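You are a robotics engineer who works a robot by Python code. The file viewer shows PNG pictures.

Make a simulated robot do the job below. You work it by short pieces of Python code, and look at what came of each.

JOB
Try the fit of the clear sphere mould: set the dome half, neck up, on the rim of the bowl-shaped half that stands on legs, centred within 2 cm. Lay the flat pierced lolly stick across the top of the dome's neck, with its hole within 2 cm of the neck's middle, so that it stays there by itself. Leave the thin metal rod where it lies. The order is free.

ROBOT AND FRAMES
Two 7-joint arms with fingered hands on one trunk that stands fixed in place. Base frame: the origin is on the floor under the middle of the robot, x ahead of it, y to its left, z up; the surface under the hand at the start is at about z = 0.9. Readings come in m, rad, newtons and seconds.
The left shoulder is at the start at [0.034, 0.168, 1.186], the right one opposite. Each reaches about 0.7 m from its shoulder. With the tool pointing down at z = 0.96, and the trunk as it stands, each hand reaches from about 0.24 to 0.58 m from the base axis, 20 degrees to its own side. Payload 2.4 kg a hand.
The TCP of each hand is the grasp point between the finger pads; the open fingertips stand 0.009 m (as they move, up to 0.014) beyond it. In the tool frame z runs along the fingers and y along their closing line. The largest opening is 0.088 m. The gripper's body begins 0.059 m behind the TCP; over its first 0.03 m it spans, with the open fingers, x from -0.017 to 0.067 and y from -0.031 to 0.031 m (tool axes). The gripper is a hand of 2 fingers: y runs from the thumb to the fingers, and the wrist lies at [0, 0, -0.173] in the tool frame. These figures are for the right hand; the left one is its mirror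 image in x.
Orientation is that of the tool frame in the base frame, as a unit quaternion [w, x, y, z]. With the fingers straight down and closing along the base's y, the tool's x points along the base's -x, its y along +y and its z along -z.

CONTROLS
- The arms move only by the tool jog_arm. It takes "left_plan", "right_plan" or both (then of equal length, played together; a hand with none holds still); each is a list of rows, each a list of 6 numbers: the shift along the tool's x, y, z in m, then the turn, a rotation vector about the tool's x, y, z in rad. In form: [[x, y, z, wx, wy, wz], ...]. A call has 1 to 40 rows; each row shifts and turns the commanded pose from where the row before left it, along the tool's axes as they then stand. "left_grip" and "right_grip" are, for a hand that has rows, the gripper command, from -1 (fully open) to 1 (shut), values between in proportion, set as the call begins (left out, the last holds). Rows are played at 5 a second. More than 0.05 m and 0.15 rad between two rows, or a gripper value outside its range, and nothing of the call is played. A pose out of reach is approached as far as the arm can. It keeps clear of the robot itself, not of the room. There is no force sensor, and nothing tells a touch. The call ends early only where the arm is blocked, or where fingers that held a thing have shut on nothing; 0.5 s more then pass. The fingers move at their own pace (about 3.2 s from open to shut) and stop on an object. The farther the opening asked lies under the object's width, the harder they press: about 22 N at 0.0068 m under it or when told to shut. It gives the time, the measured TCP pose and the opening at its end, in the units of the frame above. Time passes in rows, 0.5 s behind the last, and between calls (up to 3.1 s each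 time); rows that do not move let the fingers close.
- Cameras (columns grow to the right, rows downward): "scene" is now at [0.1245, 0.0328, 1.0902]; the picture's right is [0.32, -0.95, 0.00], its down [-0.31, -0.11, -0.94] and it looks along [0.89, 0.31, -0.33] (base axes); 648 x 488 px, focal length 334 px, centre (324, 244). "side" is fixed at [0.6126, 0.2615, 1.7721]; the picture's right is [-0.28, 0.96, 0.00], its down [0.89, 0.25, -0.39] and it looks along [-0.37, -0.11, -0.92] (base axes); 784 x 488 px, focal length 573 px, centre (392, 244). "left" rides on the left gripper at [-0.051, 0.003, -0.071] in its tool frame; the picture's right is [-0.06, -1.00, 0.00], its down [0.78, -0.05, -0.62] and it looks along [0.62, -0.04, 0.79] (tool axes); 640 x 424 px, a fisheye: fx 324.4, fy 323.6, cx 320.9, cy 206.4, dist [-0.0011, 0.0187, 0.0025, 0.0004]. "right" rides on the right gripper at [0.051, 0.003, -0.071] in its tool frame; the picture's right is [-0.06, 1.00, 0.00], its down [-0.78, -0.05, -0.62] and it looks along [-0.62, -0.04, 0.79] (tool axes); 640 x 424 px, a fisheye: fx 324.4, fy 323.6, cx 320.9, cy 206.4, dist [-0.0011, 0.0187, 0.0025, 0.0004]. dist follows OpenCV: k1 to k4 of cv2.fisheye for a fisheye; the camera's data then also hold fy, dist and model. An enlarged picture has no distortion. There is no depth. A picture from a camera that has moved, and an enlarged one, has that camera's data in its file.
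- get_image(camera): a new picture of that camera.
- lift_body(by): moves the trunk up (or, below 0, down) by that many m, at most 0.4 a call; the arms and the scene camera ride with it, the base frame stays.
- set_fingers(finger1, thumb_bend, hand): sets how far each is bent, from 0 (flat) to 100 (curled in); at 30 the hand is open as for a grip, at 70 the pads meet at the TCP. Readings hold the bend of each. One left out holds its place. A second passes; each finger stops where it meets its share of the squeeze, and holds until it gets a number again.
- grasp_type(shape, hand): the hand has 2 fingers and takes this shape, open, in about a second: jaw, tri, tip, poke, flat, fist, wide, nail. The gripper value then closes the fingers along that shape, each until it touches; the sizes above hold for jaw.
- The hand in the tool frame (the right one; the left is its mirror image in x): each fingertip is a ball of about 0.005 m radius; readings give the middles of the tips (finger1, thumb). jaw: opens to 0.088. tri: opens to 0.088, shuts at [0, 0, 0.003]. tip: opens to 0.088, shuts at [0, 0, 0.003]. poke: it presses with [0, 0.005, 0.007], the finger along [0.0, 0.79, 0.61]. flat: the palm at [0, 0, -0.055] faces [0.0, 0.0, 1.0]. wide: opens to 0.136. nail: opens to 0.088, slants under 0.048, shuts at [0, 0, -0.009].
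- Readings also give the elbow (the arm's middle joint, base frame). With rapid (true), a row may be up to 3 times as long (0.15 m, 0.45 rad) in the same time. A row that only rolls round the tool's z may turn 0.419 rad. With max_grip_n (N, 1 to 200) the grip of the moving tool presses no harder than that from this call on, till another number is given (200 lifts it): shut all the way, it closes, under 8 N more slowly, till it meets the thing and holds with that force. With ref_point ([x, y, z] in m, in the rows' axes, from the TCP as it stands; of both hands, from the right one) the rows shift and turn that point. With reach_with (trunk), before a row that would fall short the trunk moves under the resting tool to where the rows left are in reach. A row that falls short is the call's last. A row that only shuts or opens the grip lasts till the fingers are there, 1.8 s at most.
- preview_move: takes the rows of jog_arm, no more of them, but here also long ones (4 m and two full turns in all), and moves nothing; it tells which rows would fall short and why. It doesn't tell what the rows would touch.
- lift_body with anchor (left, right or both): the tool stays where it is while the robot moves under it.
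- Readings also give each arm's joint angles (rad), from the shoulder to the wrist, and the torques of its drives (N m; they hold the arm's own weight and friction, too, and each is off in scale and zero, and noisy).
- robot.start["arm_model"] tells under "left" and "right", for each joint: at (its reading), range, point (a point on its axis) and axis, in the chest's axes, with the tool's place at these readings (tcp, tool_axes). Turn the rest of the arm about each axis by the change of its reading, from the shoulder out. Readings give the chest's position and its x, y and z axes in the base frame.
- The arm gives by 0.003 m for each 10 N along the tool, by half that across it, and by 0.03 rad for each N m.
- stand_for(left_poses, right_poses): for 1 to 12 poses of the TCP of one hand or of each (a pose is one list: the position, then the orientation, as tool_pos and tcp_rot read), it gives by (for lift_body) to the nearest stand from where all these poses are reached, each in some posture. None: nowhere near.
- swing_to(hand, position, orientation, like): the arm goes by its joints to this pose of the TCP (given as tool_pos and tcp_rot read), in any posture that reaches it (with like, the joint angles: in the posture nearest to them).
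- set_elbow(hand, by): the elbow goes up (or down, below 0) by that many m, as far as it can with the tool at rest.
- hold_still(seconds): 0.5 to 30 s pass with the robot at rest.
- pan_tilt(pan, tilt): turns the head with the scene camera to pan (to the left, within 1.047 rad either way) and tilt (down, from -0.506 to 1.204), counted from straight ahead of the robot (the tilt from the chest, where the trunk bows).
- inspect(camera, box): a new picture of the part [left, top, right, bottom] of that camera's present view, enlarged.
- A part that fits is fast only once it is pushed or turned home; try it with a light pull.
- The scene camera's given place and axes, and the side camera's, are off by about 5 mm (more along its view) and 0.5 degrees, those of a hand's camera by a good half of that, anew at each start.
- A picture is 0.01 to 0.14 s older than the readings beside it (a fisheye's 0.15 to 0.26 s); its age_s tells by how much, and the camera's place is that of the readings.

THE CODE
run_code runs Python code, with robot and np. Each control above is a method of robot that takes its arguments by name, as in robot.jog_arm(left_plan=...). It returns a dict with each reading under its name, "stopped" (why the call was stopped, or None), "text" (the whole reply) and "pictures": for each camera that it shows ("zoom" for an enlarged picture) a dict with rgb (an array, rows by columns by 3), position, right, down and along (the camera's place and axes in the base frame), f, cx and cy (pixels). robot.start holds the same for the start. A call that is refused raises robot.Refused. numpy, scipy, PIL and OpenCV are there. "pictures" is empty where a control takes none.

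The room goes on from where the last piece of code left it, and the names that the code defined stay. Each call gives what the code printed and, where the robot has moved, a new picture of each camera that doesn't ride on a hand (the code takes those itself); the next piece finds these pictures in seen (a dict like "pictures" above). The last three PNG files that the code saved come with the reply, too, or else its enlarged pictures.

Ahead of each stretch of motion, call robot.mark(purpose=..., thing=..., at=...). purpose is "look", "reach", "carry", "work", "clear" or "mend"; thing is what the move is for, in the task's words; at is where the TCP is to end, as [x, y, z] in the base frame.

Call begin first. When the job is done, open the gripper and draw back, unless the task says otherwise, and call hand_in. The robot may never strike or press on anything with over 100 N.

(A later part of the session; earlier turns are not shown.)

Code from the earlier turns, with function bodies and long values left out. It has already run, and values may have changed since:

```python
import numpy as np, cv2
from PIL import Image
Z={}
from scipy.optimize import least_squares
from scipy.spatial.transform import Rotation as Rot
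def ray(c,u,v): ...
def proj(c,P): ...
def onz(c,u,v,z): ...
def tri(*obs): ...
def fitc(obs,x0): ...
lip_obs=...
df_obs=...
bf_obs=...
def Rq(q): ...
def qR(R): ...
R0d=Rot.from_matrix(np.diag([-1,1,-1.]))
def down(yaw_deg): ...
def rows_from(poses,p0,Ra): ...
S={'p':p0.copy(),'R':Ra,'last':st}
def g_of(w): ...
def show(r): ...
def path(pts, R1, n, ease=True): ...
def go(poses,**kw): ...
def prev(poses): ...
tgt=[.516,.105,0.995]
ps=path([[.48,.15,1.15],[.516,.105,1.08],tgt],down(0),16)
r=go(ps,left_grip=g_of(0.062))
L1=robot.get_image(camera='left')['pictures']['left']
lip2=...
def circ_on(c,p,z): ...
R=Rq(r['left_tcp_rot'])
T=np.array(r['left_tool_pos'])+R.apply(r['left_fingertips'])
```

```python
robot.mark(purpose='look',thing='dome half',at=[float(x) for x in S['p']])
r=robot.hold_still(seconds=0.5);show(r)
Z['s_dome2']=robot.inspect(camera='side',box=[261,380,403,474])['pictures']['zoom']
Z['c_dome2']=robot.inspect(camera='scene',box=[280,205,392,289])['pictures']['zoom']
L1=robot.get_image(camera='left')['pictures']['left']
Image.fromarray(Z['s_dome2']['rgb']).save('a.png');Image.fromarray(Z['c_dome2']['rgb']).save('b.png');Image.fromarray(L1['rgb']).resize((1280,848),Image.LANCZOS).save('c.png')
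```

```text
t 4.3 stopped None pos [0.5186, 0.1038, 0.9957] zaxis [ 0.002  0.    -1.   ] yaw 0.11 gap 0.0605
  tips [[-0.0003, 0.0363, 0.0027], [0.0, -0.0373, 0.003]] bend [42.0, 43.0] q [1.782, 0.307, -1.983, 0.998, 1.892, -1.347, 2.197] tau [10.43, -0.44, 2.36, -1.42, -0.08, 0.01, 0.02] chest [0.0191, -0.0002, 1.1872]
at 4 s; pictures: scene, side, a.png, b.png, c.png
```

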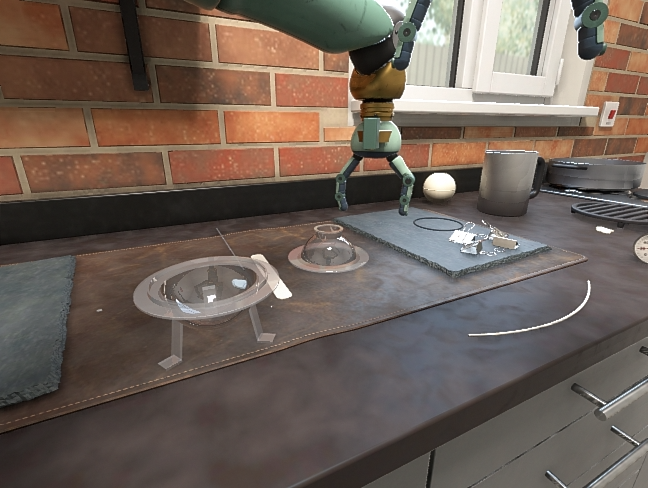

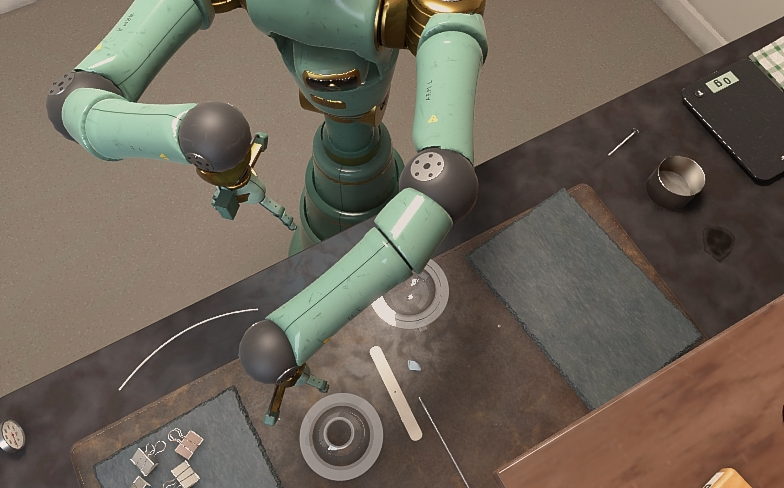

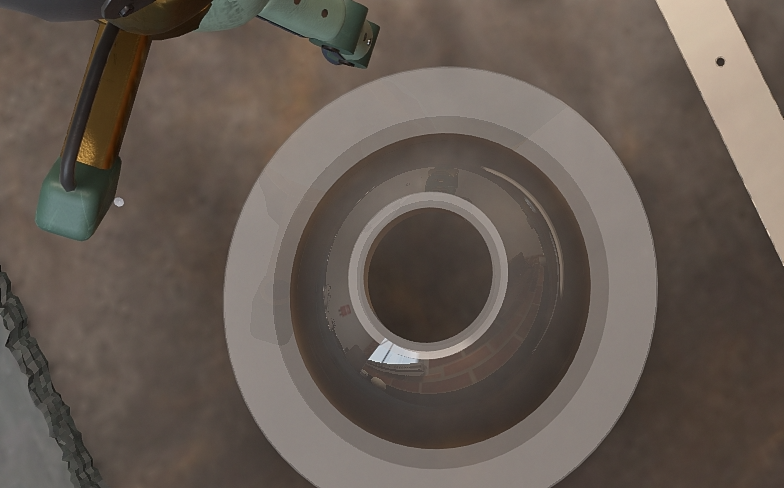

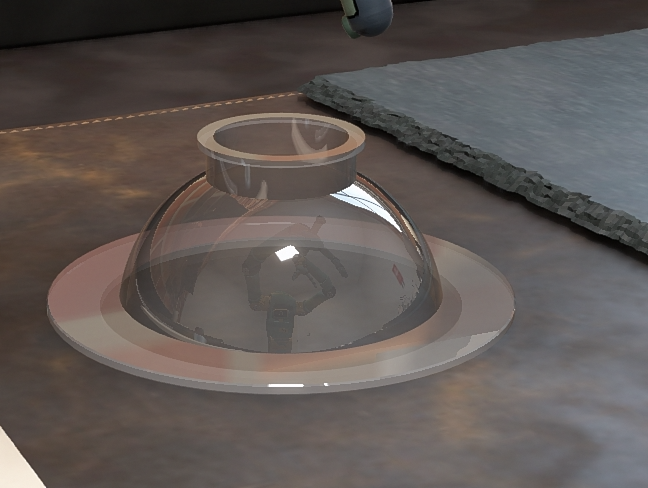

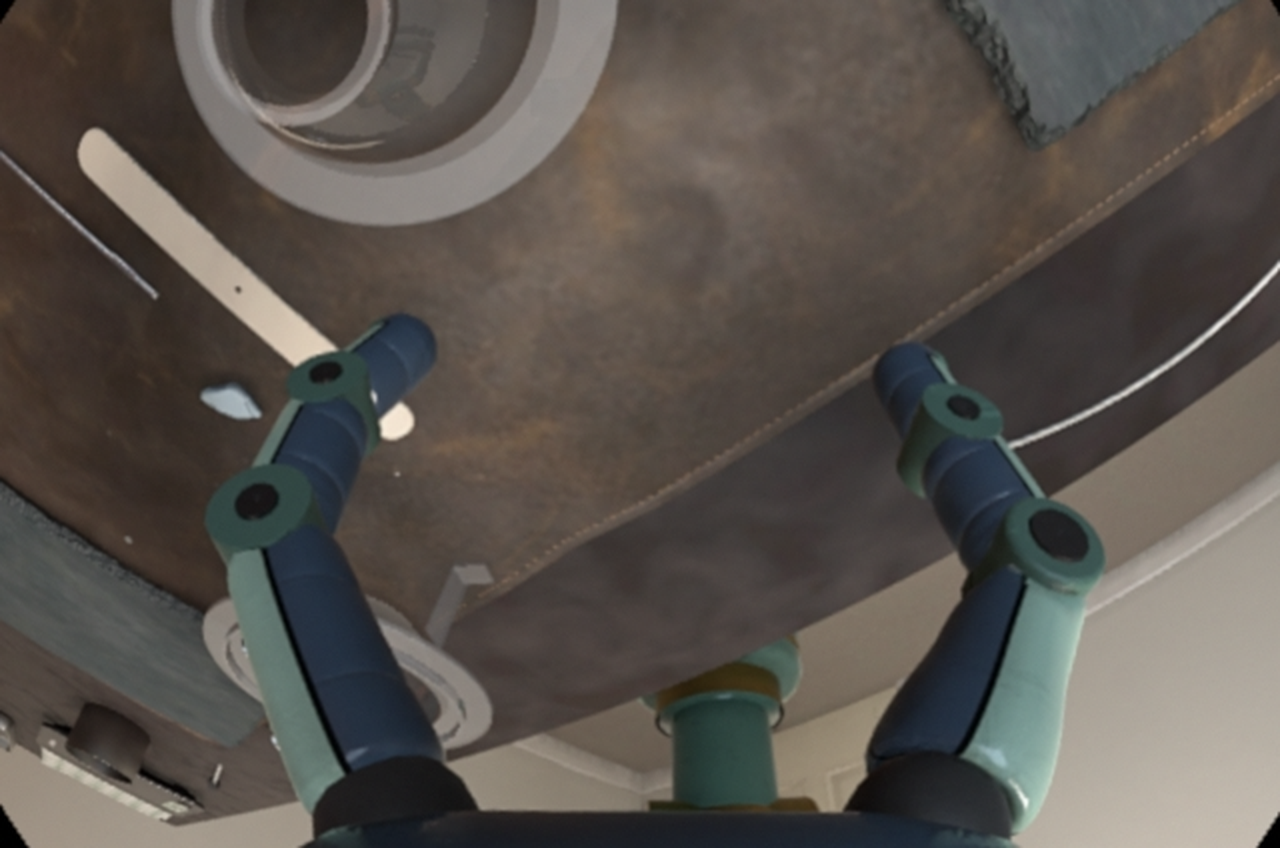

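```python
h=lambda pts:[((u+.5)/2-.5,(v+.5)/2-.5) for u,v in pts]
Z['L1']=L1
lip2=[('s_dome2',[(348,278),(508,273),(430,191),(426,359)]),('c_dome2',[(196,138),(366,138),(281,114),(281,163)]),('L1',h([(391,10),(295,126),(365,88),(330,116)]))]
fl2=[('s_dome2',[(224,305),(657,280),(447,66)]),('c_dome2',[(48,300),(516,298),(281,384)]),('L1',h([(172,10),(618,10),(388,226),(230,155),(560,140),(300,207),(480,203)]))]
print('fixed',fitc([(Z[k],p) for k,p in lip2[:2]],[.56,.17,.95,.02]))
print('all',fitc([(Z[k],p) for k,p in lip2],[.56,.17,.95,.02]))
print('fl fixed',fitc([(Z[k],p) for k,p in fl2[:2]],[.56,.17,.91,.06]))
for z in (.906,.908,.91,.912): print(z,circ_on(L1,fl2[2][1],z),circ_on(L1,lip2[2][1],z+.042))
print('hole',onz(L1,118.7,144.3,.907),onz(L1,118.7,144.3,.903))
def ori(yaw,tilt): return Rot.from_euler('z',yaw,degrees=True)*Rot.from_euler('y',-tilt,degrees=True)*R0d
print(ori(0,15).apply([0,0,1]))
for t in (0,5,10,15,20):
    print(t,end=' ');prev([([.567,.174,.995],ori(0,t)),([.567,.174,.95],ori(0,t))])
q0=qR(down(0))
print(robot.stand_for(left_poses=[[.567,.174,.95]+q0,[.567,.174,.995]+q0])['text'])
print(robot.stand_for(left_poses=[[.575,.174,.95]+q0,[.567,.174,1.0]+q0,[.343,.212,1.04]+q0,[.343,.212,1.0]+q0,[.485,.232,.905]+qR(down(42.5))])['text'])
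```

```text
fixed (array([0.5684, 0.1748, 0.9515, 0.0212]), np.float64(1.5551344309142714))
all (array([0.5668, 0.1728, 0.9509, 0.0226]), np.float64(4.028726311062888))
fl fixed (array([0.5687, 0.1748, 0.9105, 0.0598]), np.float64(1.4326981720022673))
0.906 (array([0.5641, 0.1712, 0.06  ]), np.float64(0.00030949837822934895)) (array([0.5643, 0.1715, 0.0214]), np.float64(6.751057158056045e-05))
0.908 (array([0.5641, 0.1704, 0.0593]), np.float64(0.00030563206496486)) (array([0.5644, 0.1704, 0.0211]), np.float64(6.636729349837264e-05))
0.91 (array([0.5642, 0.1696, 0.0585]), np.float64(0.00030176575174179626)) (array([0.5644, 0.1693, 0.0207]), np.float64(6.522401539944822e-05))
0.912 (array([0.5642, 0.1688, 0.0578]), np.float64(0.00029789943843615274)) (array([0.5645, 0.1682, 0.0204]), np.float64(6.40807373218609e-05))
hole [0.4847 0.2258 0.907 ] [0.4826 0.2288 0.903 ]
[ 0.2588  0.     -0.9659]
0 max step 0.0858020978764505 7.030373462210693e-20 left hand would fall short: row 1, 2 (row 1: the arm is stretched; short by 0.015 m and 0.0 rad; the last pose is in reach with the trunk moved by -0.1 m; with reach_with the robot looks for a place from which the rows are in reach)
left fingertips at the last pose, as now bent (base frame): [[0.567, 0.209, 0.95], [0.567, 0.136, 0.949]]
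5 max step 0.0858020978764505 0.08726646259971647 every row is in reach
left fingertips at the last pose, as now bent (base frame): [[0.567, 0.209, 0.95], [0.567, 0.136, 0.949]]
10 max step 0.0858020978764505 0.17453292519943295 every row is in reach
left fingertips at the last pose, as now bent (base frame): [[0.567, 0.209, 0.95], [0.567, 0.136, 0.949]]
15 max step 0.0858020978764505 0.2617993877991494 every row is in reach
left fingertips at the last pose, as now bent (base frame): [[0.568, 0.209, 0.95], [0.568, 0.136, 0.949]]
20 max step 0.0858020978764505 0.34906585039886595 every row is in reach
left fingertips at the last pose, as now bent (base frame): [[0.568, 0.209, 0.95], [0.568, 0.136, 0.95]]
by: None
by: None
at 4 s; pictures: scene, side
```

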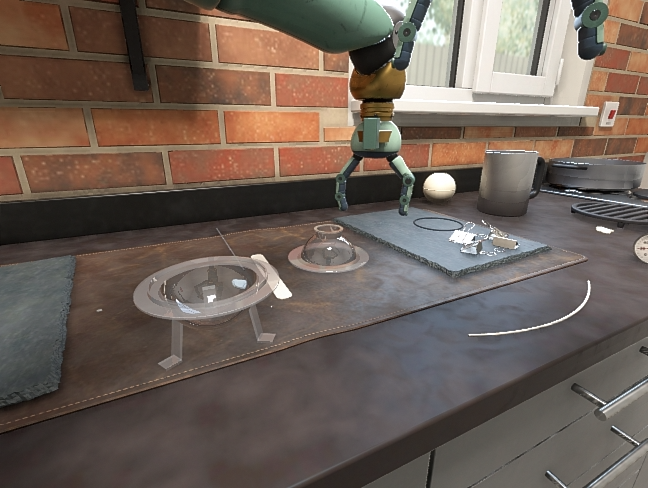

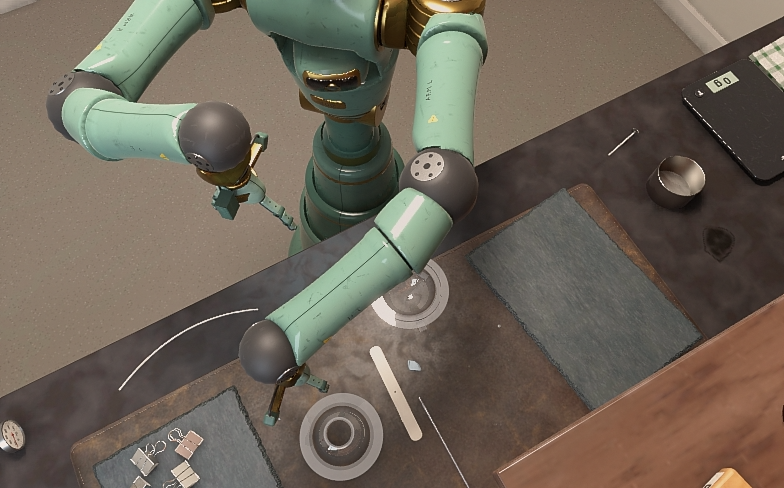

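```python
Z['c_f']=robot.inspect(camera='scene',box=[320,145,428,226])['pictures']['zoom']
Z['l_f1']=robot.inspect(camera='left',box=[95,145,235,285])['pictures']['zoom']
Z['l_f2']=robot.inspect(camera='left',box=[425,160,565,300])['pictures']['zoom']
r1=r
R=Rq(r['left_tcp_rot']);T=np.array(r['left_tool_pos'])+R.apply(r['left_fingertips'])
def mark_img(c,P,name,rad=None):
    im=c['rgb'].copy()
    for p in np.atleast_2d(P):
        u,v=proj(c,p)[0]
        cv2.drawMarker(im,(int(round(u)),int(round(v))),(255,0,0),cv2.MARKER_CROSS,10,1)
        if rad: cv2.circle(im,(int(round(u)),int(round(v))),int(rad*c['f']/np.dot(p-c['position'],c['along'])),(255,255,0),1)
    Image.fromarray(im).save(name)
for k,n in (('c_f','a.png'),('l_f1','b.png'),('l_f2','c.png')): mark_img(Z[k],T,n,.0055)
print(R.inv().apply(L1['position']-np.array(r['left_tool_pos'])))
```

```text
[-0.0498  0.0019 -0.0703]
at 4 s; pictures: a.png, b.png, c.png
```

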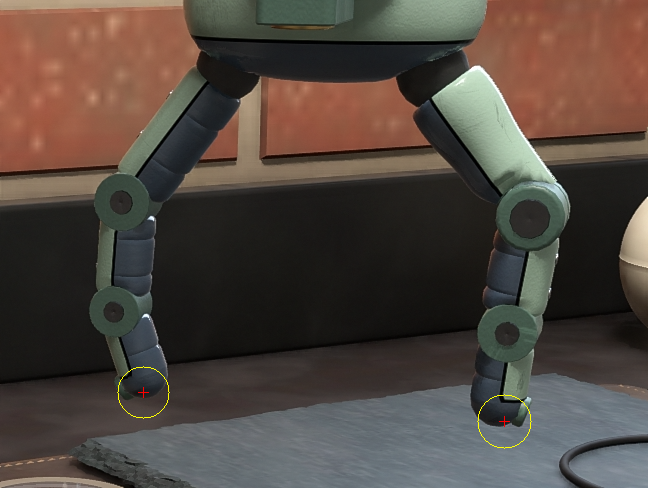

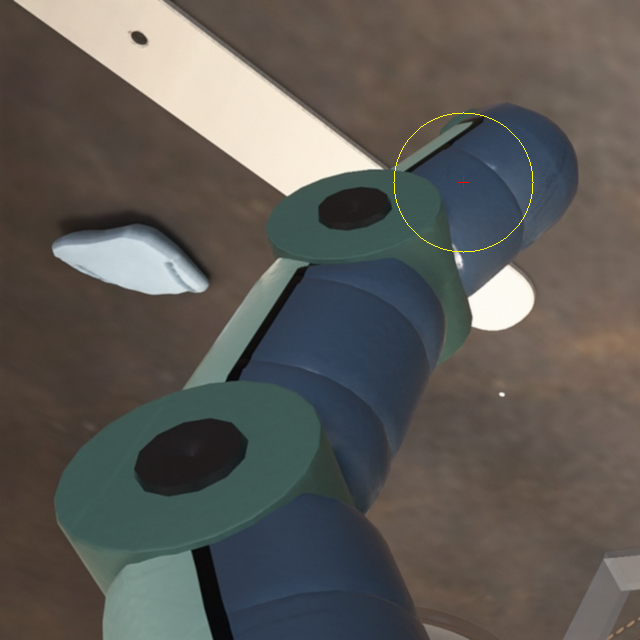

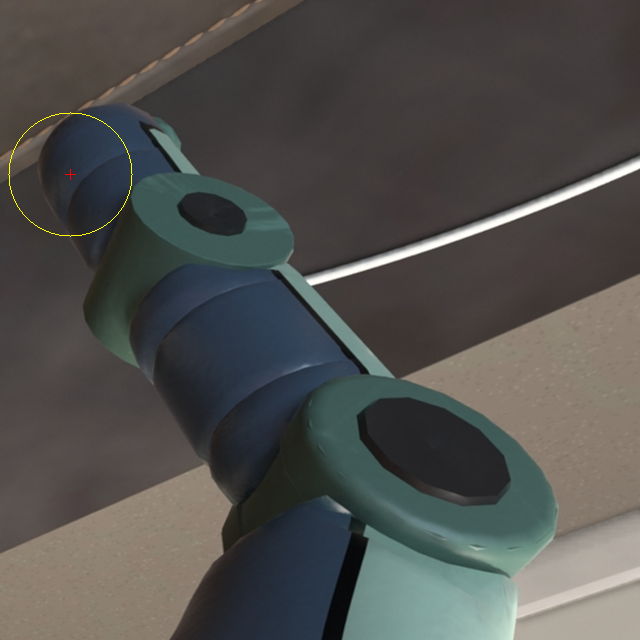

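```python
CAM=['scene','side','left','right']
def camname(k): return {'c':'scene','s':'side','l':'left','L':'left','r':'right','R':'right'}[k[0]]
def corr(c,e):
    B=np.array([c['right'],c['down'],c['along']],float).T
    B2=B@Rot.from_rotvec(e[3:]).as_matrix()
    d=dict(c);d['position']=np.array(c['position'])+B@e[:3];d['right'],d['down'],d['along']=B2.T
    return d
def tcp_from_cam(c,r):
    R=Rq(r['left_tcp_rot']);return np.array(c['position'])-R.apply([-.051,.003,-.071]),R
tp,R=tcp_from_cam(L1,r1);print(tp)
T1=tp+R.apply([[0,.0363,.003],[0,-.0373,.003]])
pts_obs={'hole':[('s_stick',370,239),('c_br',421,212),('r_stick',257,388),('l_f1',139,37.5),('s_dome2',720.5,61.5)],
 'speck':[('s_all',430.5,228),('c_br',439.5,428),('r_stick',181.5,96),('l_f1',501,394)],
 'rod':[('s_stick',481,266),('c_br',262,194),('r_stick',403,376),('L1',77.5,147.5)],
 'speck2':[('s_all',696.5,206.5),('r_all',451,397),('L1',63.7,269.7)]}
known=[(T1[0],'c_f',143,374),(T1[1],'c_f',498,401),(T1[0],'l_f1',512,170),(T1[1],'l_f2',103,167)]
def circ_res(c,pts,cen,rad):
    th=np.linspace(0,2*np.pi,721)
    uv=proj(c,np.c_[cen[0]+rad*np.cos(th),cen[1]+rad*np.sin(th),cen[2]+0*th]);dist=np.linalg.norm(np.array(cen)-c['position']);out=[]
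    for p in pts:
        i=min(np.linalg.norm(uv-p,axis=1).argmin(),719);t=uv[i+1]-uv[i];t/=np.linalg.norm(t);e=p-uv[i]
        out.append((t[0]*e[1]-t[1]*e[0])*dist/c['f'])
    return out
def pt_res(c,P,u,v): return list((proj(c,P)[0]-[u,v])*np.dot(P-c['position'],c['along'])/c['f'])
names=list(pts_obs)
def unpack(x):
    E={n:x[6*i:6*i+6] for i,n in enumerate(CAM)};P={n:x[24+3*i:27+3*i] for i,n in enumerate(names)}
    return E,P,x[24+3*len(names):]
def res(x):
    E,P,g=unpack(x);C=lambda k:corr(Z[k],E[camname(k)]);out=[]
    for n in names:
        for k,u,v in pts_obs[n]: out+=pt_res(C(k),P[n],u,v)
    for k,p in lip_obs: out+=circ_res(C(k),p,[g[0],g[1],g[4]],g[6])
    for k,p in df_obs: out+=circ_res(C(k),p,[g[0],g[1],g[5]],g[7])
    for k,p in lip2: out+=circ_res(C(k),p,[g[2],g[3],g[4]],g[6])
    for k,p in fl2: out+=circ_res(C(k),p,[g[2],g[3],g[5]],g[7])
    for k,p in bf_obs: out+=circ_res(C(k),p,g[8:11],g[11])
    out=list(np.array(out)/.0005)
    for Pk,k,u,v in known: out+=list(np.array(pt_res(C(k),Pk,u,v))/.001)
    for n in CAM:
        s=np.array([.004,.004,.006,.007,.007,.007])*(1 if n in('scene','side') else .55)
        out+=list(E[n]/s)
    return np.array(out)
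x0=np.r_[np.zeros(24),[.485,.232,.905],[.41,.19,.904],[.484,.27,.905],[.37,.35,.905],[.517,.105,.565,.173,.95,.908,.021,.06,.343,.212,.96,.06]]
s=least_squares(res,x0,loss='soft_l1',x_scale=.001)
E,P,g=unpack(s.x);print(E);print(P);print(g);print(np.sqrt(np.mean(s.fun**2)),np.abs(s.fun).max())
cov=np.linalg.inv(s.jac.T@s.jac);print(np.sqrt(np.diag(cov))[24:])
CC=lambda k:corr(Z[k],E[camname(k)])
# neck profile from scene cam: points on the near generator
c=CC('c_dome2');cen=np.array([g[2],g[3]])
def prof(c,u,v,cen):
    o,d=ray(c,u,v);t=np.dot(cen-o[:2],d[:2])/np.dot(d[:2],d[:2]);p=o+t*d;return round(float(np.linalg.norm(p[:2]-cen)),4),round(float(p[2]),4)
for uv in [(196,138),(197,145),(205,153),(205,172),(357,172),(180,189),(155,215),(135,250),(120,298)]: print(uv,prof(c,*uv,cen))
```

```text
[0.5174 0.1027 0.995 ]
{'scene': array([-0.0004,  0.0054, -0.0036,  0.0008,  0.0025,  0.0022]), 'side': array([ 0.0004, -0.0009, -0.    ,  0.006 ,  0.0001, -0.0041]), 'left': array([-0.0022,  0.0013,  0.0002,  0.0007, -0.0008,  0.0013]), 'right': array([-0.004 , -0.0006,  0.0031,  0.0025, -0.0042, -0.0004])}
{'hole': array([0.4818, 0.2305, 0.9042]), 'speck': array([0.4054, 0.1872, 0.9034]), 'rod': array([0.4803, 0.2669, 0.904 ]), 'speck2': array([0.3405, 0.3578, 0.9037])}
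[0.5138 0.1028 0.5629 0.1733 0.9487 0.9071 0.0211 0.0599 0.3407 0.2103
 0.9594 0.06  ]
0.46052525705191955 1.8056710587589675
[0.0009 0.0007 0.0008 0.001  0.0007 0.0008 0.001  0.0008 0.0009 0.0011
 0.001  0.0011 0.0009 0.0006 0.0008 0.0006 0.0007 0.0007 0.0001 0.0002
 0.001  0.0007 0.0009 0.0002]
(196, 138) (0.0215, 0.9483)
(197, 145) (0.0213, 0.9465)
(205, 153) (0.0193, 0.9443)
(205, 172) (0.0194, 0.9393)
(357, 172) (0.019, 0.9394)
(180, 189) (0.0257, 0.935)
(155, 215) (0.0321, 0.9283)
(135, 250) (0.0374, 0.9192)
(120, 298) (0.0415, 0.9063)
at 4 s; pictures: none, as the robot has not moved
```

```python
for yb in (0,-20):
    prev([([.560,.1738,.972],ori(0,15)),([.5621,.1738,.9474],ori(0,15)),([.555,.1738,1.03],ori(0,15)),([.34,.21,1.035],ori(yb,15)),([.34,.21,1.0],ori(yb,15)),([.34,.21,1.05],ori(yb,15)),([.482,.23,.98],down(42.5)),([.482,.23,.90],down(42.5)),([.482,.23,1.03],down(42.5)),([.34,.21,1.03],down(0)),([.34,.21,1.0],down(0))])
```

```text
max step 0.2180835619665086 0.784588324351454 every row is in reach
left fingertips at the last pose, as now bent (base frame): [[0.339, 0.244, 0.999], [0.34, 0.171, 0.999]]
max step 0.2180835619665086 1.1187083745699844 every row is in reach
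left fingertips at the last pose, as now bent (base frame): [[0.34, 0.244, 0.999], [0.34, 0.171, 0.999]]
at 4 s; pictures: scene, side
```

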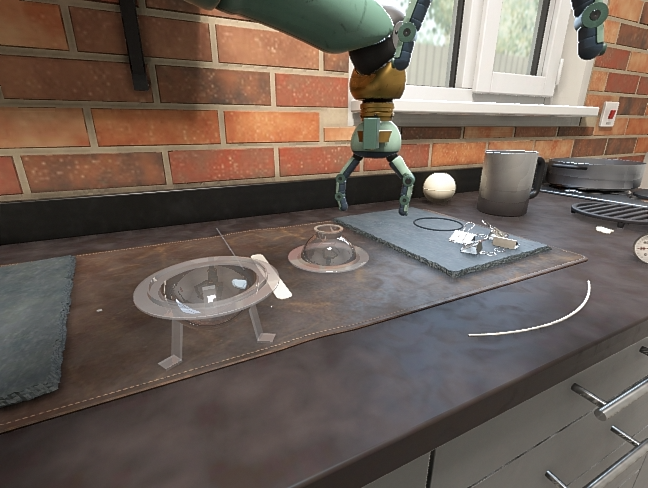

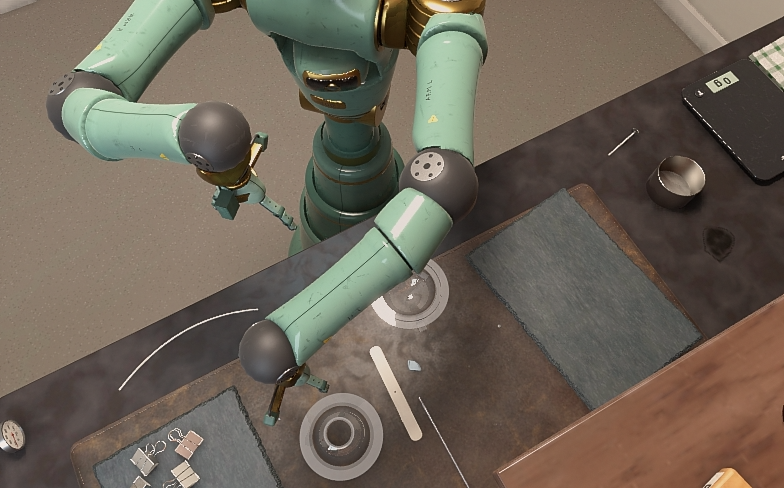

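```python
off=np.array([.001,-.0018,.0005])
grasp=np.array([.5621,.1738,.9474])
robot.mark(purpose='reach',thing='dome half',at=grasp.tolist())
pre=np.array([.5615,.1738,.971])-off
r=go(path([[.558,.172,.997],pre],ori(0,15),8))
def look(tag,cbox,lbox):
    Z['c_'+tag]=robot.inspect(camera='scene',box=cbox)['pictures']['zoom']
    Z['l_'+tag]=robot.inspect(camera='left',box=lbox)['pictures']['zoom']
    Z['L_'+tag]=robot.get_image(camera='left')['pictures']['left']
    print('tcp from cam',tcp_from_cam(Z['L_'+tag],S['last'])[0],'cmd',S['p'])
def circle(cen,rad,n=60):
    th=np.linspace(0,2*np.pi,n,endpoint=False);return np.c_[cen[0]+rad*np.cos(th),cen[1]+rad*np.sin(th),cen[2]+0*th]
def overlay(k,Ps,name,sc=1):
    c=CC(k);im=cv2.resize(c['rgb'],None,fx=sc,fy=sc,interpolation=cv2.INTER_CUBIC)
    for u,v in (proj(c,np.vstack(Ps)) if len(Ps) else []):
        if abs(u)<5000 and abs(v)<5000: cv2.circle(im,(int(round((u+.5)*sc-.5)),int(round((v+.5)*sc-.5))),1,(255,0,0),-1)
    Image.fromarray(im).save(name)
look('2',[275,190,385,273],[180,40,480,300])
dome=[circle([g[2],g[3],g[4]],g[6],30),circle([g[2],g[3],g[5]],g[7])]
overlay('c_2',dome,'a.png');overlay('L_2',dome,'b.png',2)
```

```text
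t 6.9 stopped None pos [0.561, 0.1759, 0.9724] zaxis [ 0.2598  0.0003 -0.9657] yaw 0.12 gap 0.0605
  tips [[-0.0003, 0.0363, 0.0027], [0.0, -0.0373, 0.003]] bend [42.0, 43.0] q [1.759, 0.466, -2.047, 1.045, 1.744, -1.045, 2.138] tau [9.83, -1.27, 2.59, -1.54, -0.03, 0.0, -0.01] chest [0.0186, 0.0007, 1.1874]
tcp from cam [0.5606 0.1753 0.972 ] cmd [0.5605 0.1756 0.9705]
at 7 s; pictures: scene, side, a.png, b.png
```

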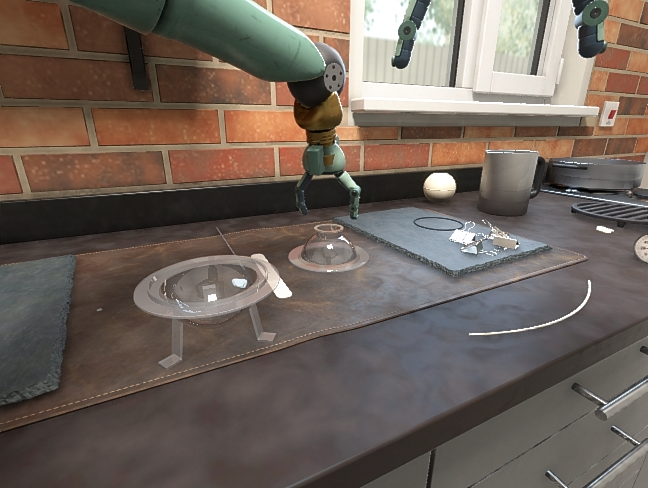

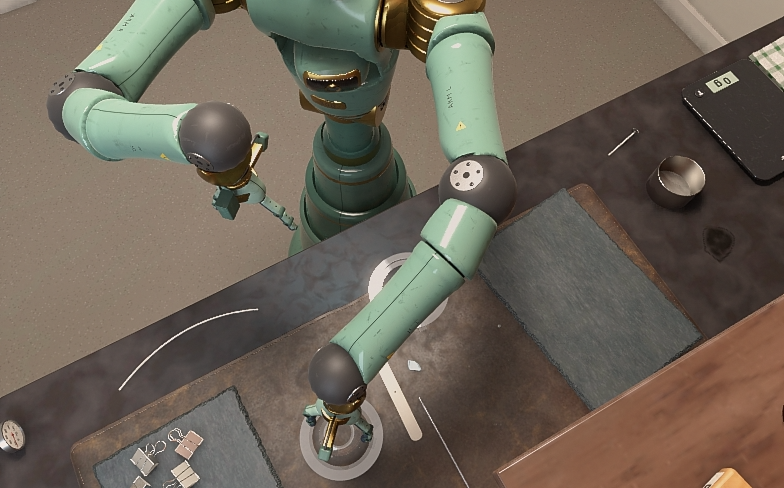

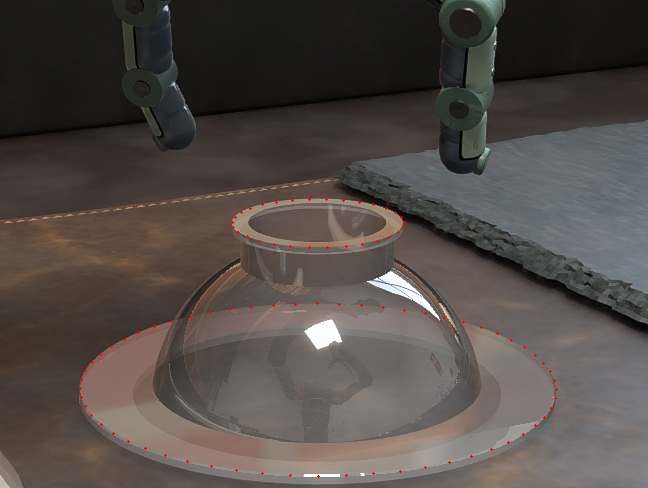

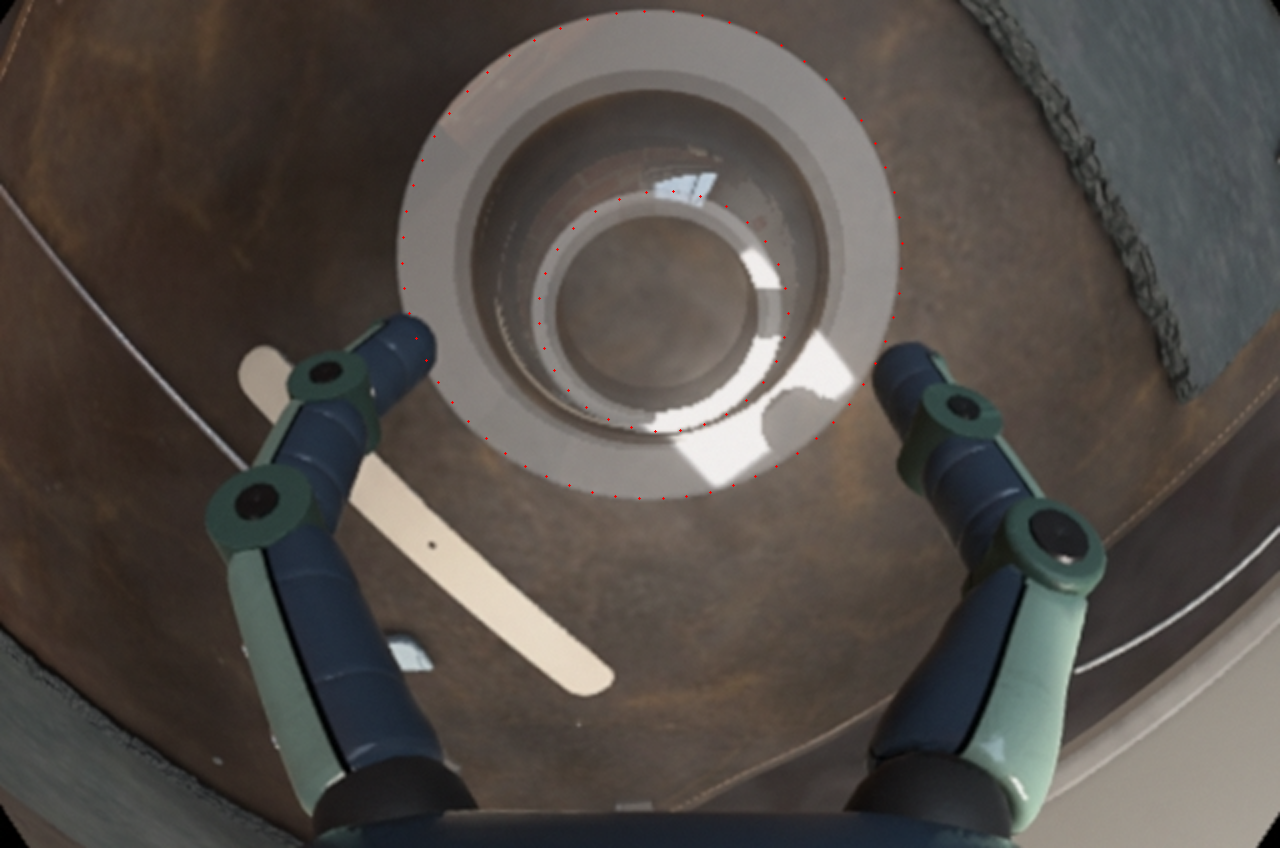

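```python
r=go(path([S['p']+[.0013,-.0005,-.0243]],ori(0,15),4))
def still(n): return [(S['p'].copy(),S['R'])]*n
r=go(still(1),left_grip=1,max_grip_n=10)
look('3',[275,190,385,273],[180,40,480,300])
overlay('c_3',[],'a.png');overlay('L_3',dome,'b.png',2)
```

```text
t 8.0 stopped None pos [0.5615, 0.175, 0.9486] zaxis [ 0.2598  0.0003 -0.9657] yaw 0.12 gap 0.0605
  tips [[-0.0003, 0.0363, 0.0027], [0.0, -0.0373, 0.003]] bend [42.0, 43.0] q [1.7, 0.449, -2.042, 1.005, 1.726, -1.009, 2.129] tau [9.68, -1.23, 2.4, -1.57, -0.1, 0.12, 0.0] chest [0.0187, 0.0006, 1.1874]
t 9.9 stopped None pos [0.5615, 0.1749, 0.9482] zaxis [ 0.2598  0.0003 -0.9657] yaw 0.12 gap 0.0359
  tips [[0.0, 0.0209, 0.003], [-0.0001, -0.0245, 0.0035]] bend [56.0, 52.0] q [1.698, 0.449, -2.042, 1.005, 1.726, -1.007, 2.129] tau [10.37, -0.63, 2.39, -1.34, -0.13, 0.08, 0.03] chest [0.0187, 0.0006, 1.1874]
tcp from cam [0.5611 0.1737 0.9483] cmd [0.5618 0.1751 0.9462]
at 10 s; pictures: scene, side, a.png, b.png
```

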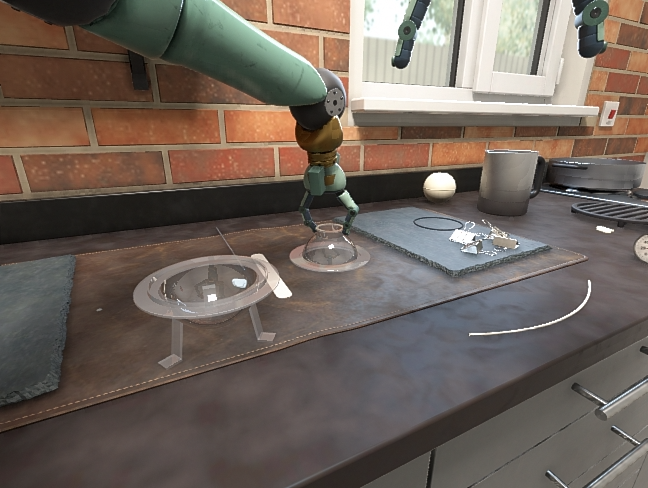

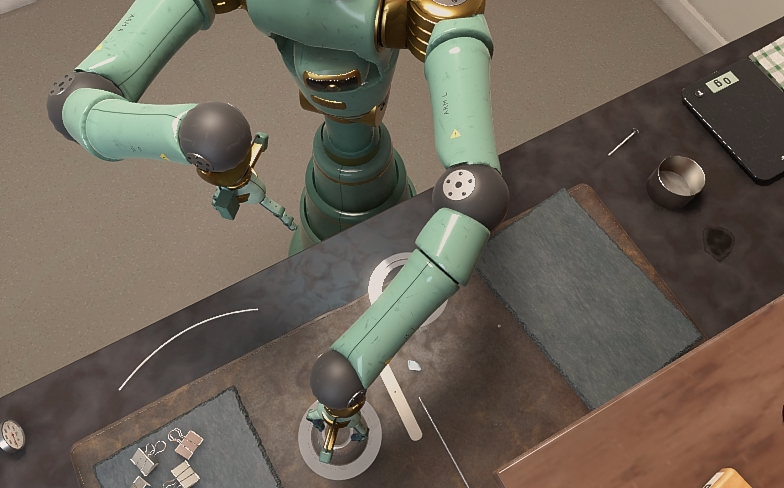

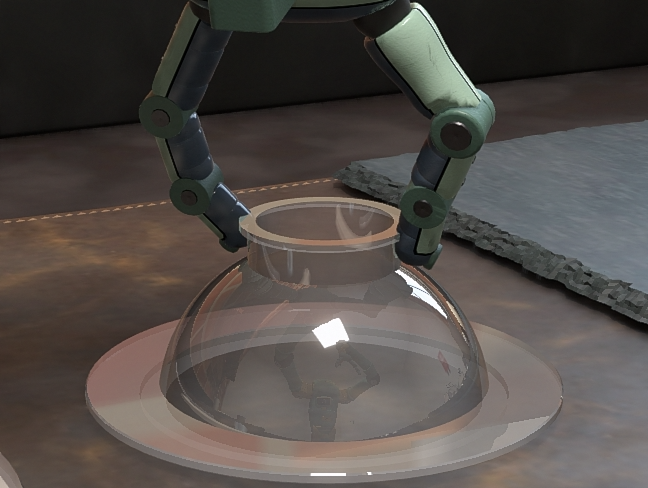

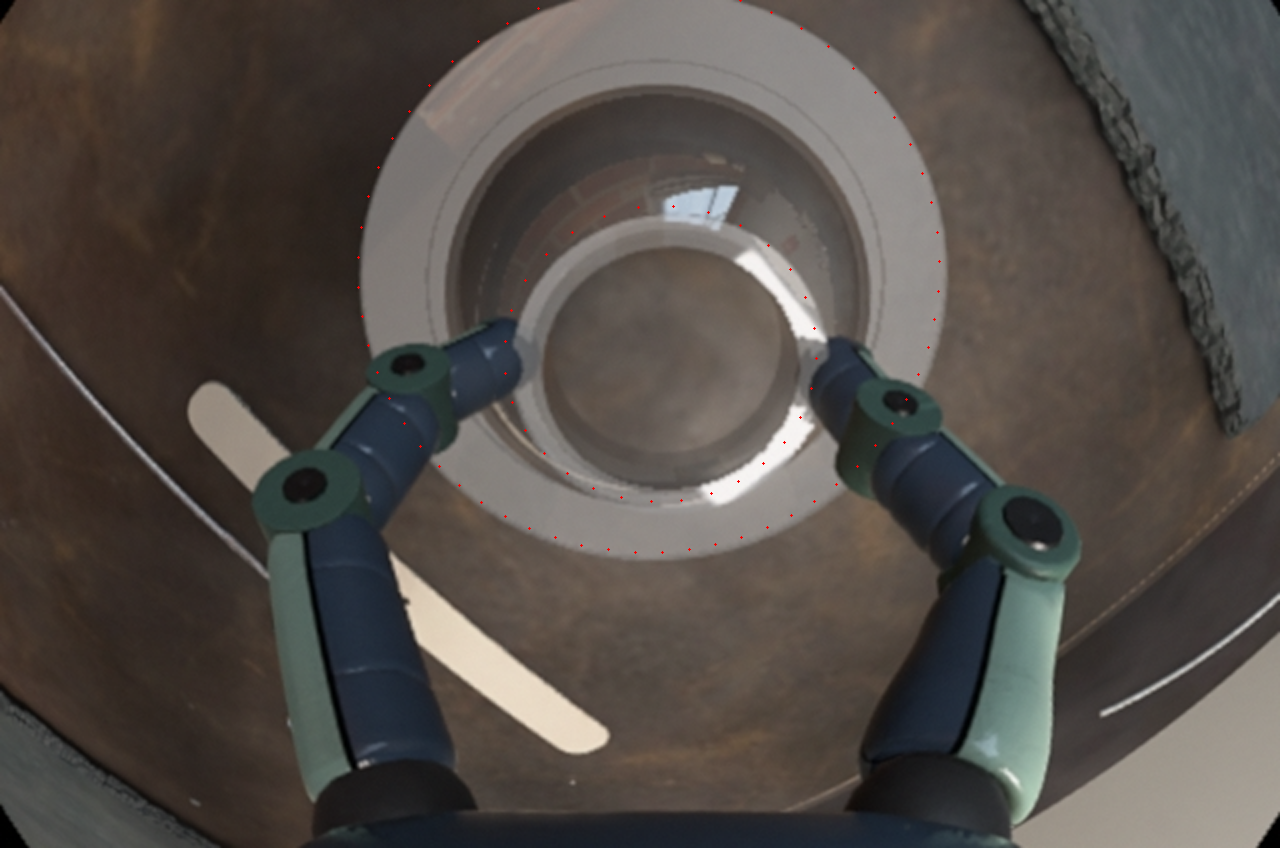

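```python
end=np.array([.3412,.2125,1.019])
ps=path([[.562,.175,1.045],[.50,.186,1.06],[.345,.212,1.06],end],ori(0,15),18)
for p,_ in ps:
    d=np.hypot(p[0]-.3407,p[1]-.2103)
    assert d>0.14 or p[2]-.0455>0.972,(p,d)
robot.mark(purpose='carry',thing='dome half',at=[.341,.212,1.005])
r=go(ps)
look('4',[115,170,325,330],[180,0,480,300])
bowl=[circle(g[8:11],g[11])]
overlay('c_4',bowl,'a.png',2);overlay('L_4',bowl,'b.png',2);overlay('l_4',bowl,'c.png',2)
```

```text
t 14.4 stopped None pos [0.3422, 0.2101, 1.0213] zaxis [ 0.2598  0.0003 -0.9657] yaw 0.12 gap 0.0358
  tips [[0.0, 0.0209, 0.003], [-0.0001, -0.0245, 0.0035]] bend [56.0, 52.0] q [2.147, 1.185, -2.147, 2.307, 1.407, -1.257, 2.693] tau [4.81, -3.52, 2.86, -0.83, -0.19, 0.08, 0.06] chest [0.0183, 0.0016, 1.1878]
tcp from cam [0.3428 0.21   1.019 ] cmd [0.3412 0.2125 1.019 ]
at 14 s; pictures: scene, side, a.png, b.png, c.png
```

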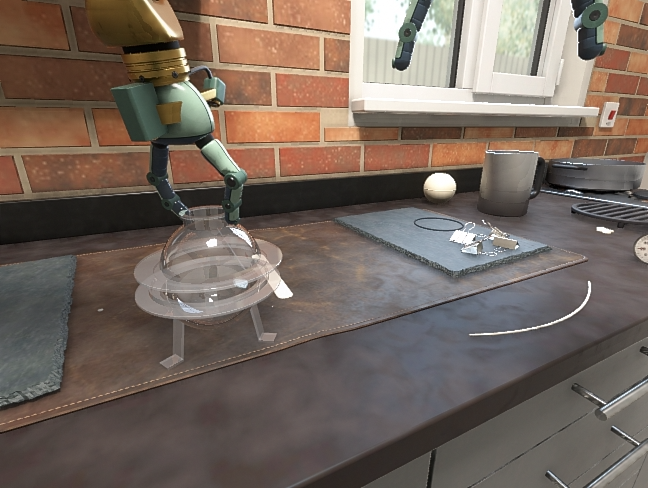

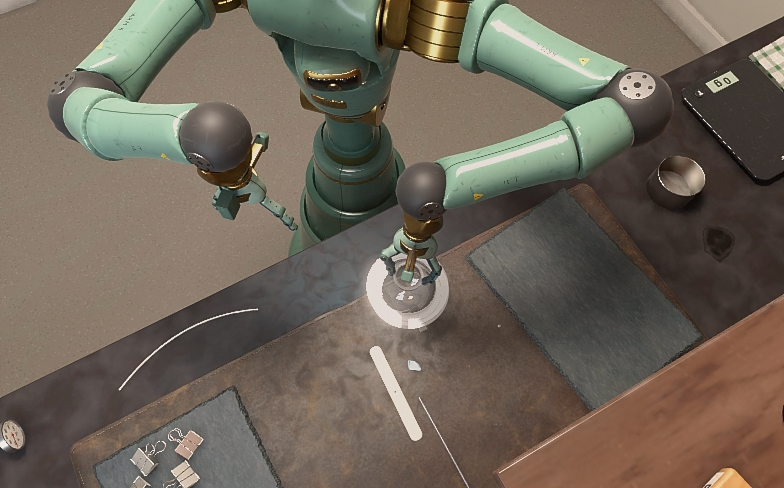

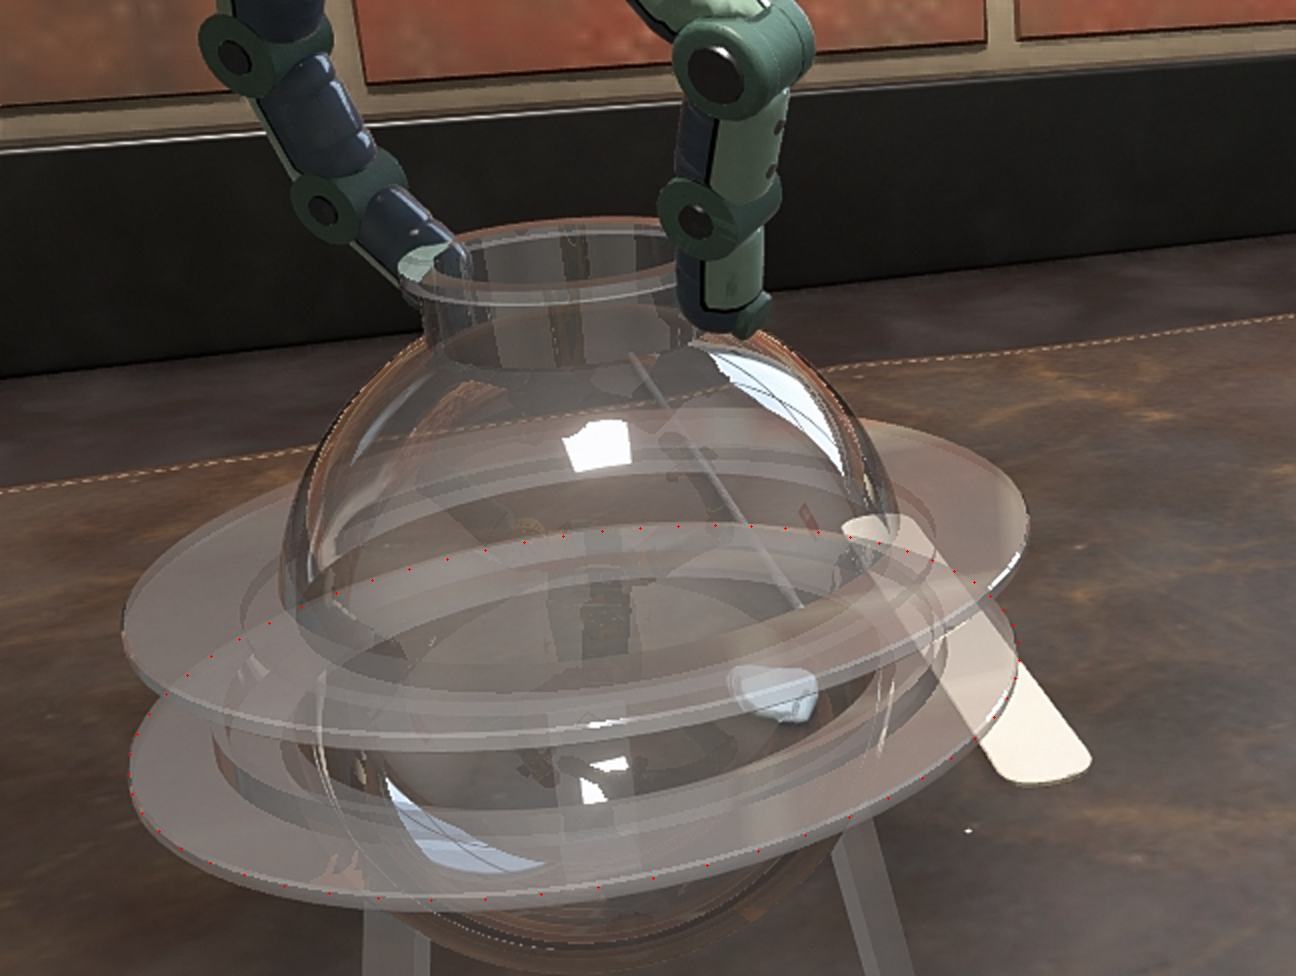

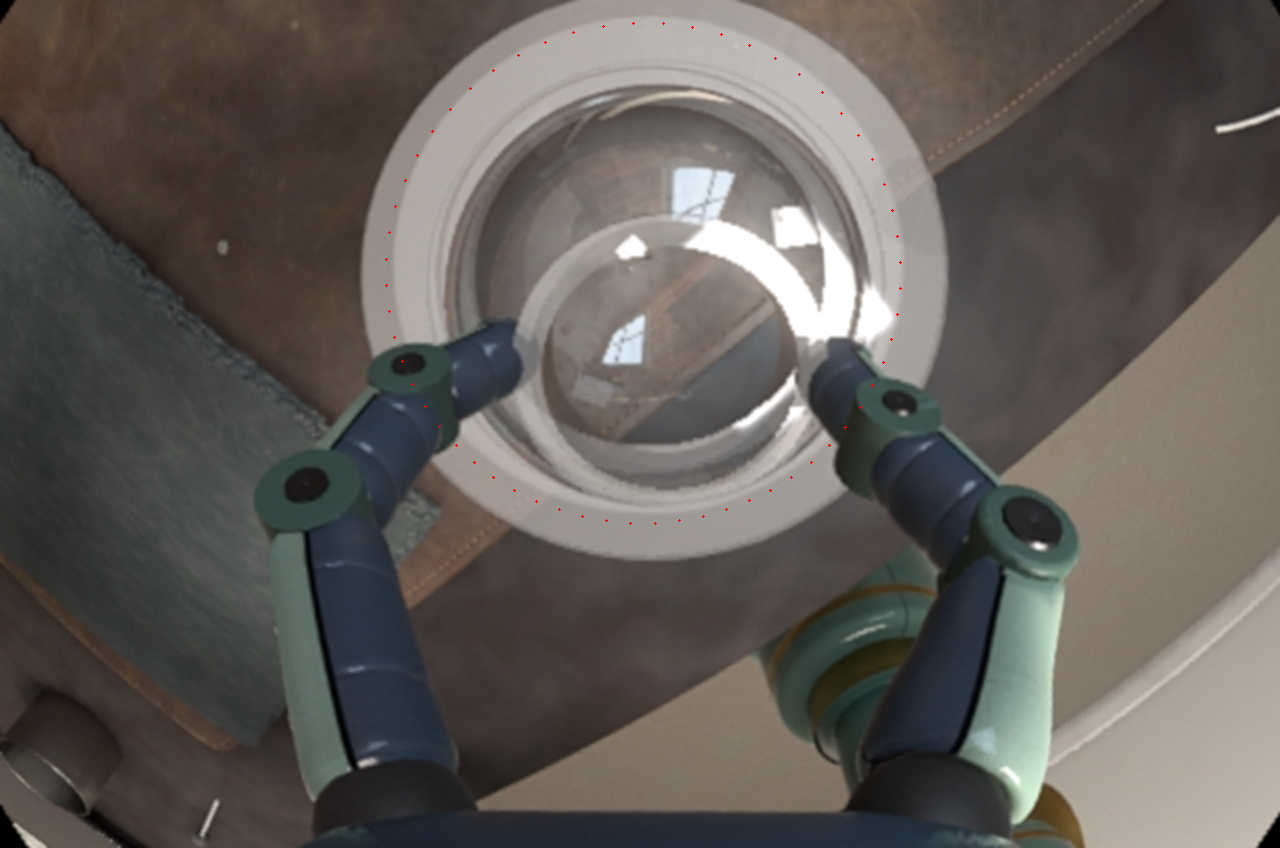

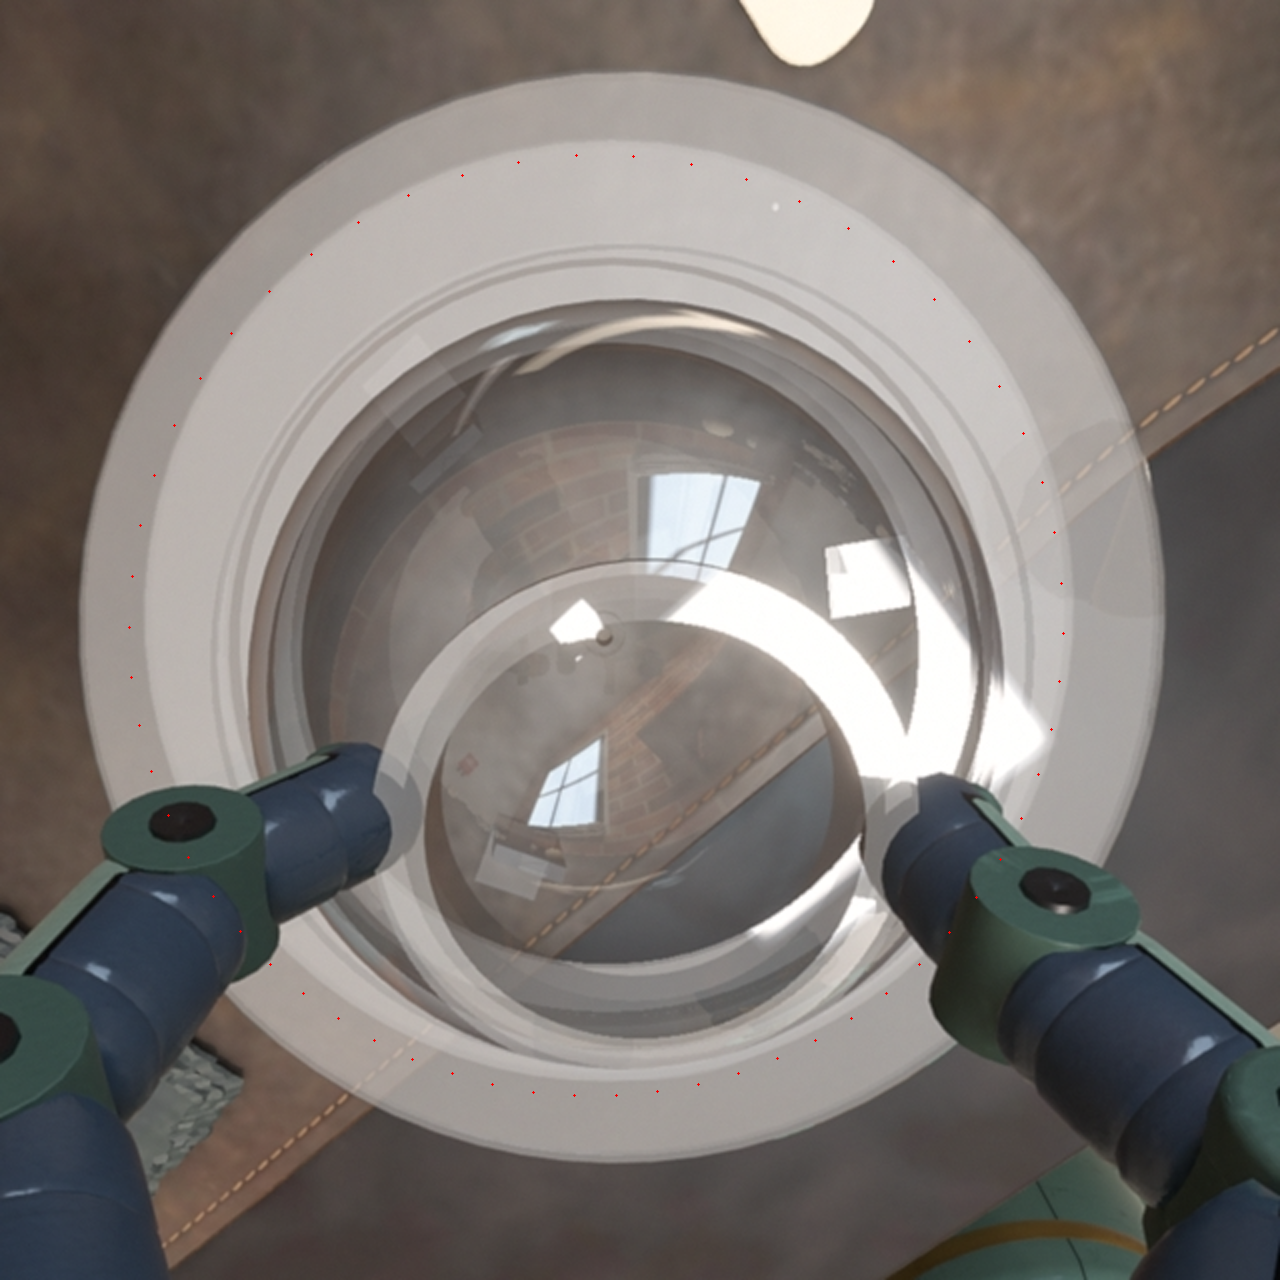

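```python
def fitR(obs,x0,rad):
    f=lambda x:np.concatenate([circ_res(CC(k),p,x,rad) for k,p in obs])*1000
    s=least_squares(f,x0,x_scale=.001);return s.x,round(float(np.abs(s.fun).max()),2)
dl=h([(79,620),(1165,600),(630,71),(612,1162)]);bl=h([(145,610),(1074,600),(615,140),(600,1080)])
dc=h([(121,630),(1029,518),(420,733),(760,407)]);bc=h([(129,775),(1018,655),(430,898),(715,523)])
a=fitR([('l_4',dl)],[.34,.21,.98],.06);b=fitR([('l_4',bl)],[.34,.21,.96],.06);print(a,b,b[0]-a[0])
a=fitR([('c_4',dc)],[.34,.21,.98],.06);b=fitR([('c_4',bc)],[.34,.21,.96],.06);print(a,b,b[0]-a[0])
print(circ_on(CC('l_4'),h([(213,640),(1004,600),(615,257)]),.9625),circ_on(CC('l_4'),h([(220,660),(1032,640),(620,243)]),.976))
Z['c_4b']=robot.inspect(camera='scene',box=[125,245,225,320])['pictures']['zoom']
Z['s_4']=robot.inspect(camera='side',box=[340,248,476,336])['pictures']['zoom']
```

```text
(array([0.3433, 0.2079, 0.9795]), 0.03) (array([0.3425, 0.2086, 0.9579]), 0.03) [-0.0008  0.0007 -0.0216]
(array([0.3425, 0.2085, 0.9805]), 0.11) (array([0.3409, 0.2105, 0.9596]), 0.15) [-0.0016  0.002  -0.0209]
(array([0.3405, 0.2087, 0.0503]), np.float64(5.026409843900126e-12)) (array([0.3439, 0.2075, 0.0463]), np.float64(3.7232716909585406e-13))
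at 14 s; pictures: 070_zoom.png, 071_zoom.png
```

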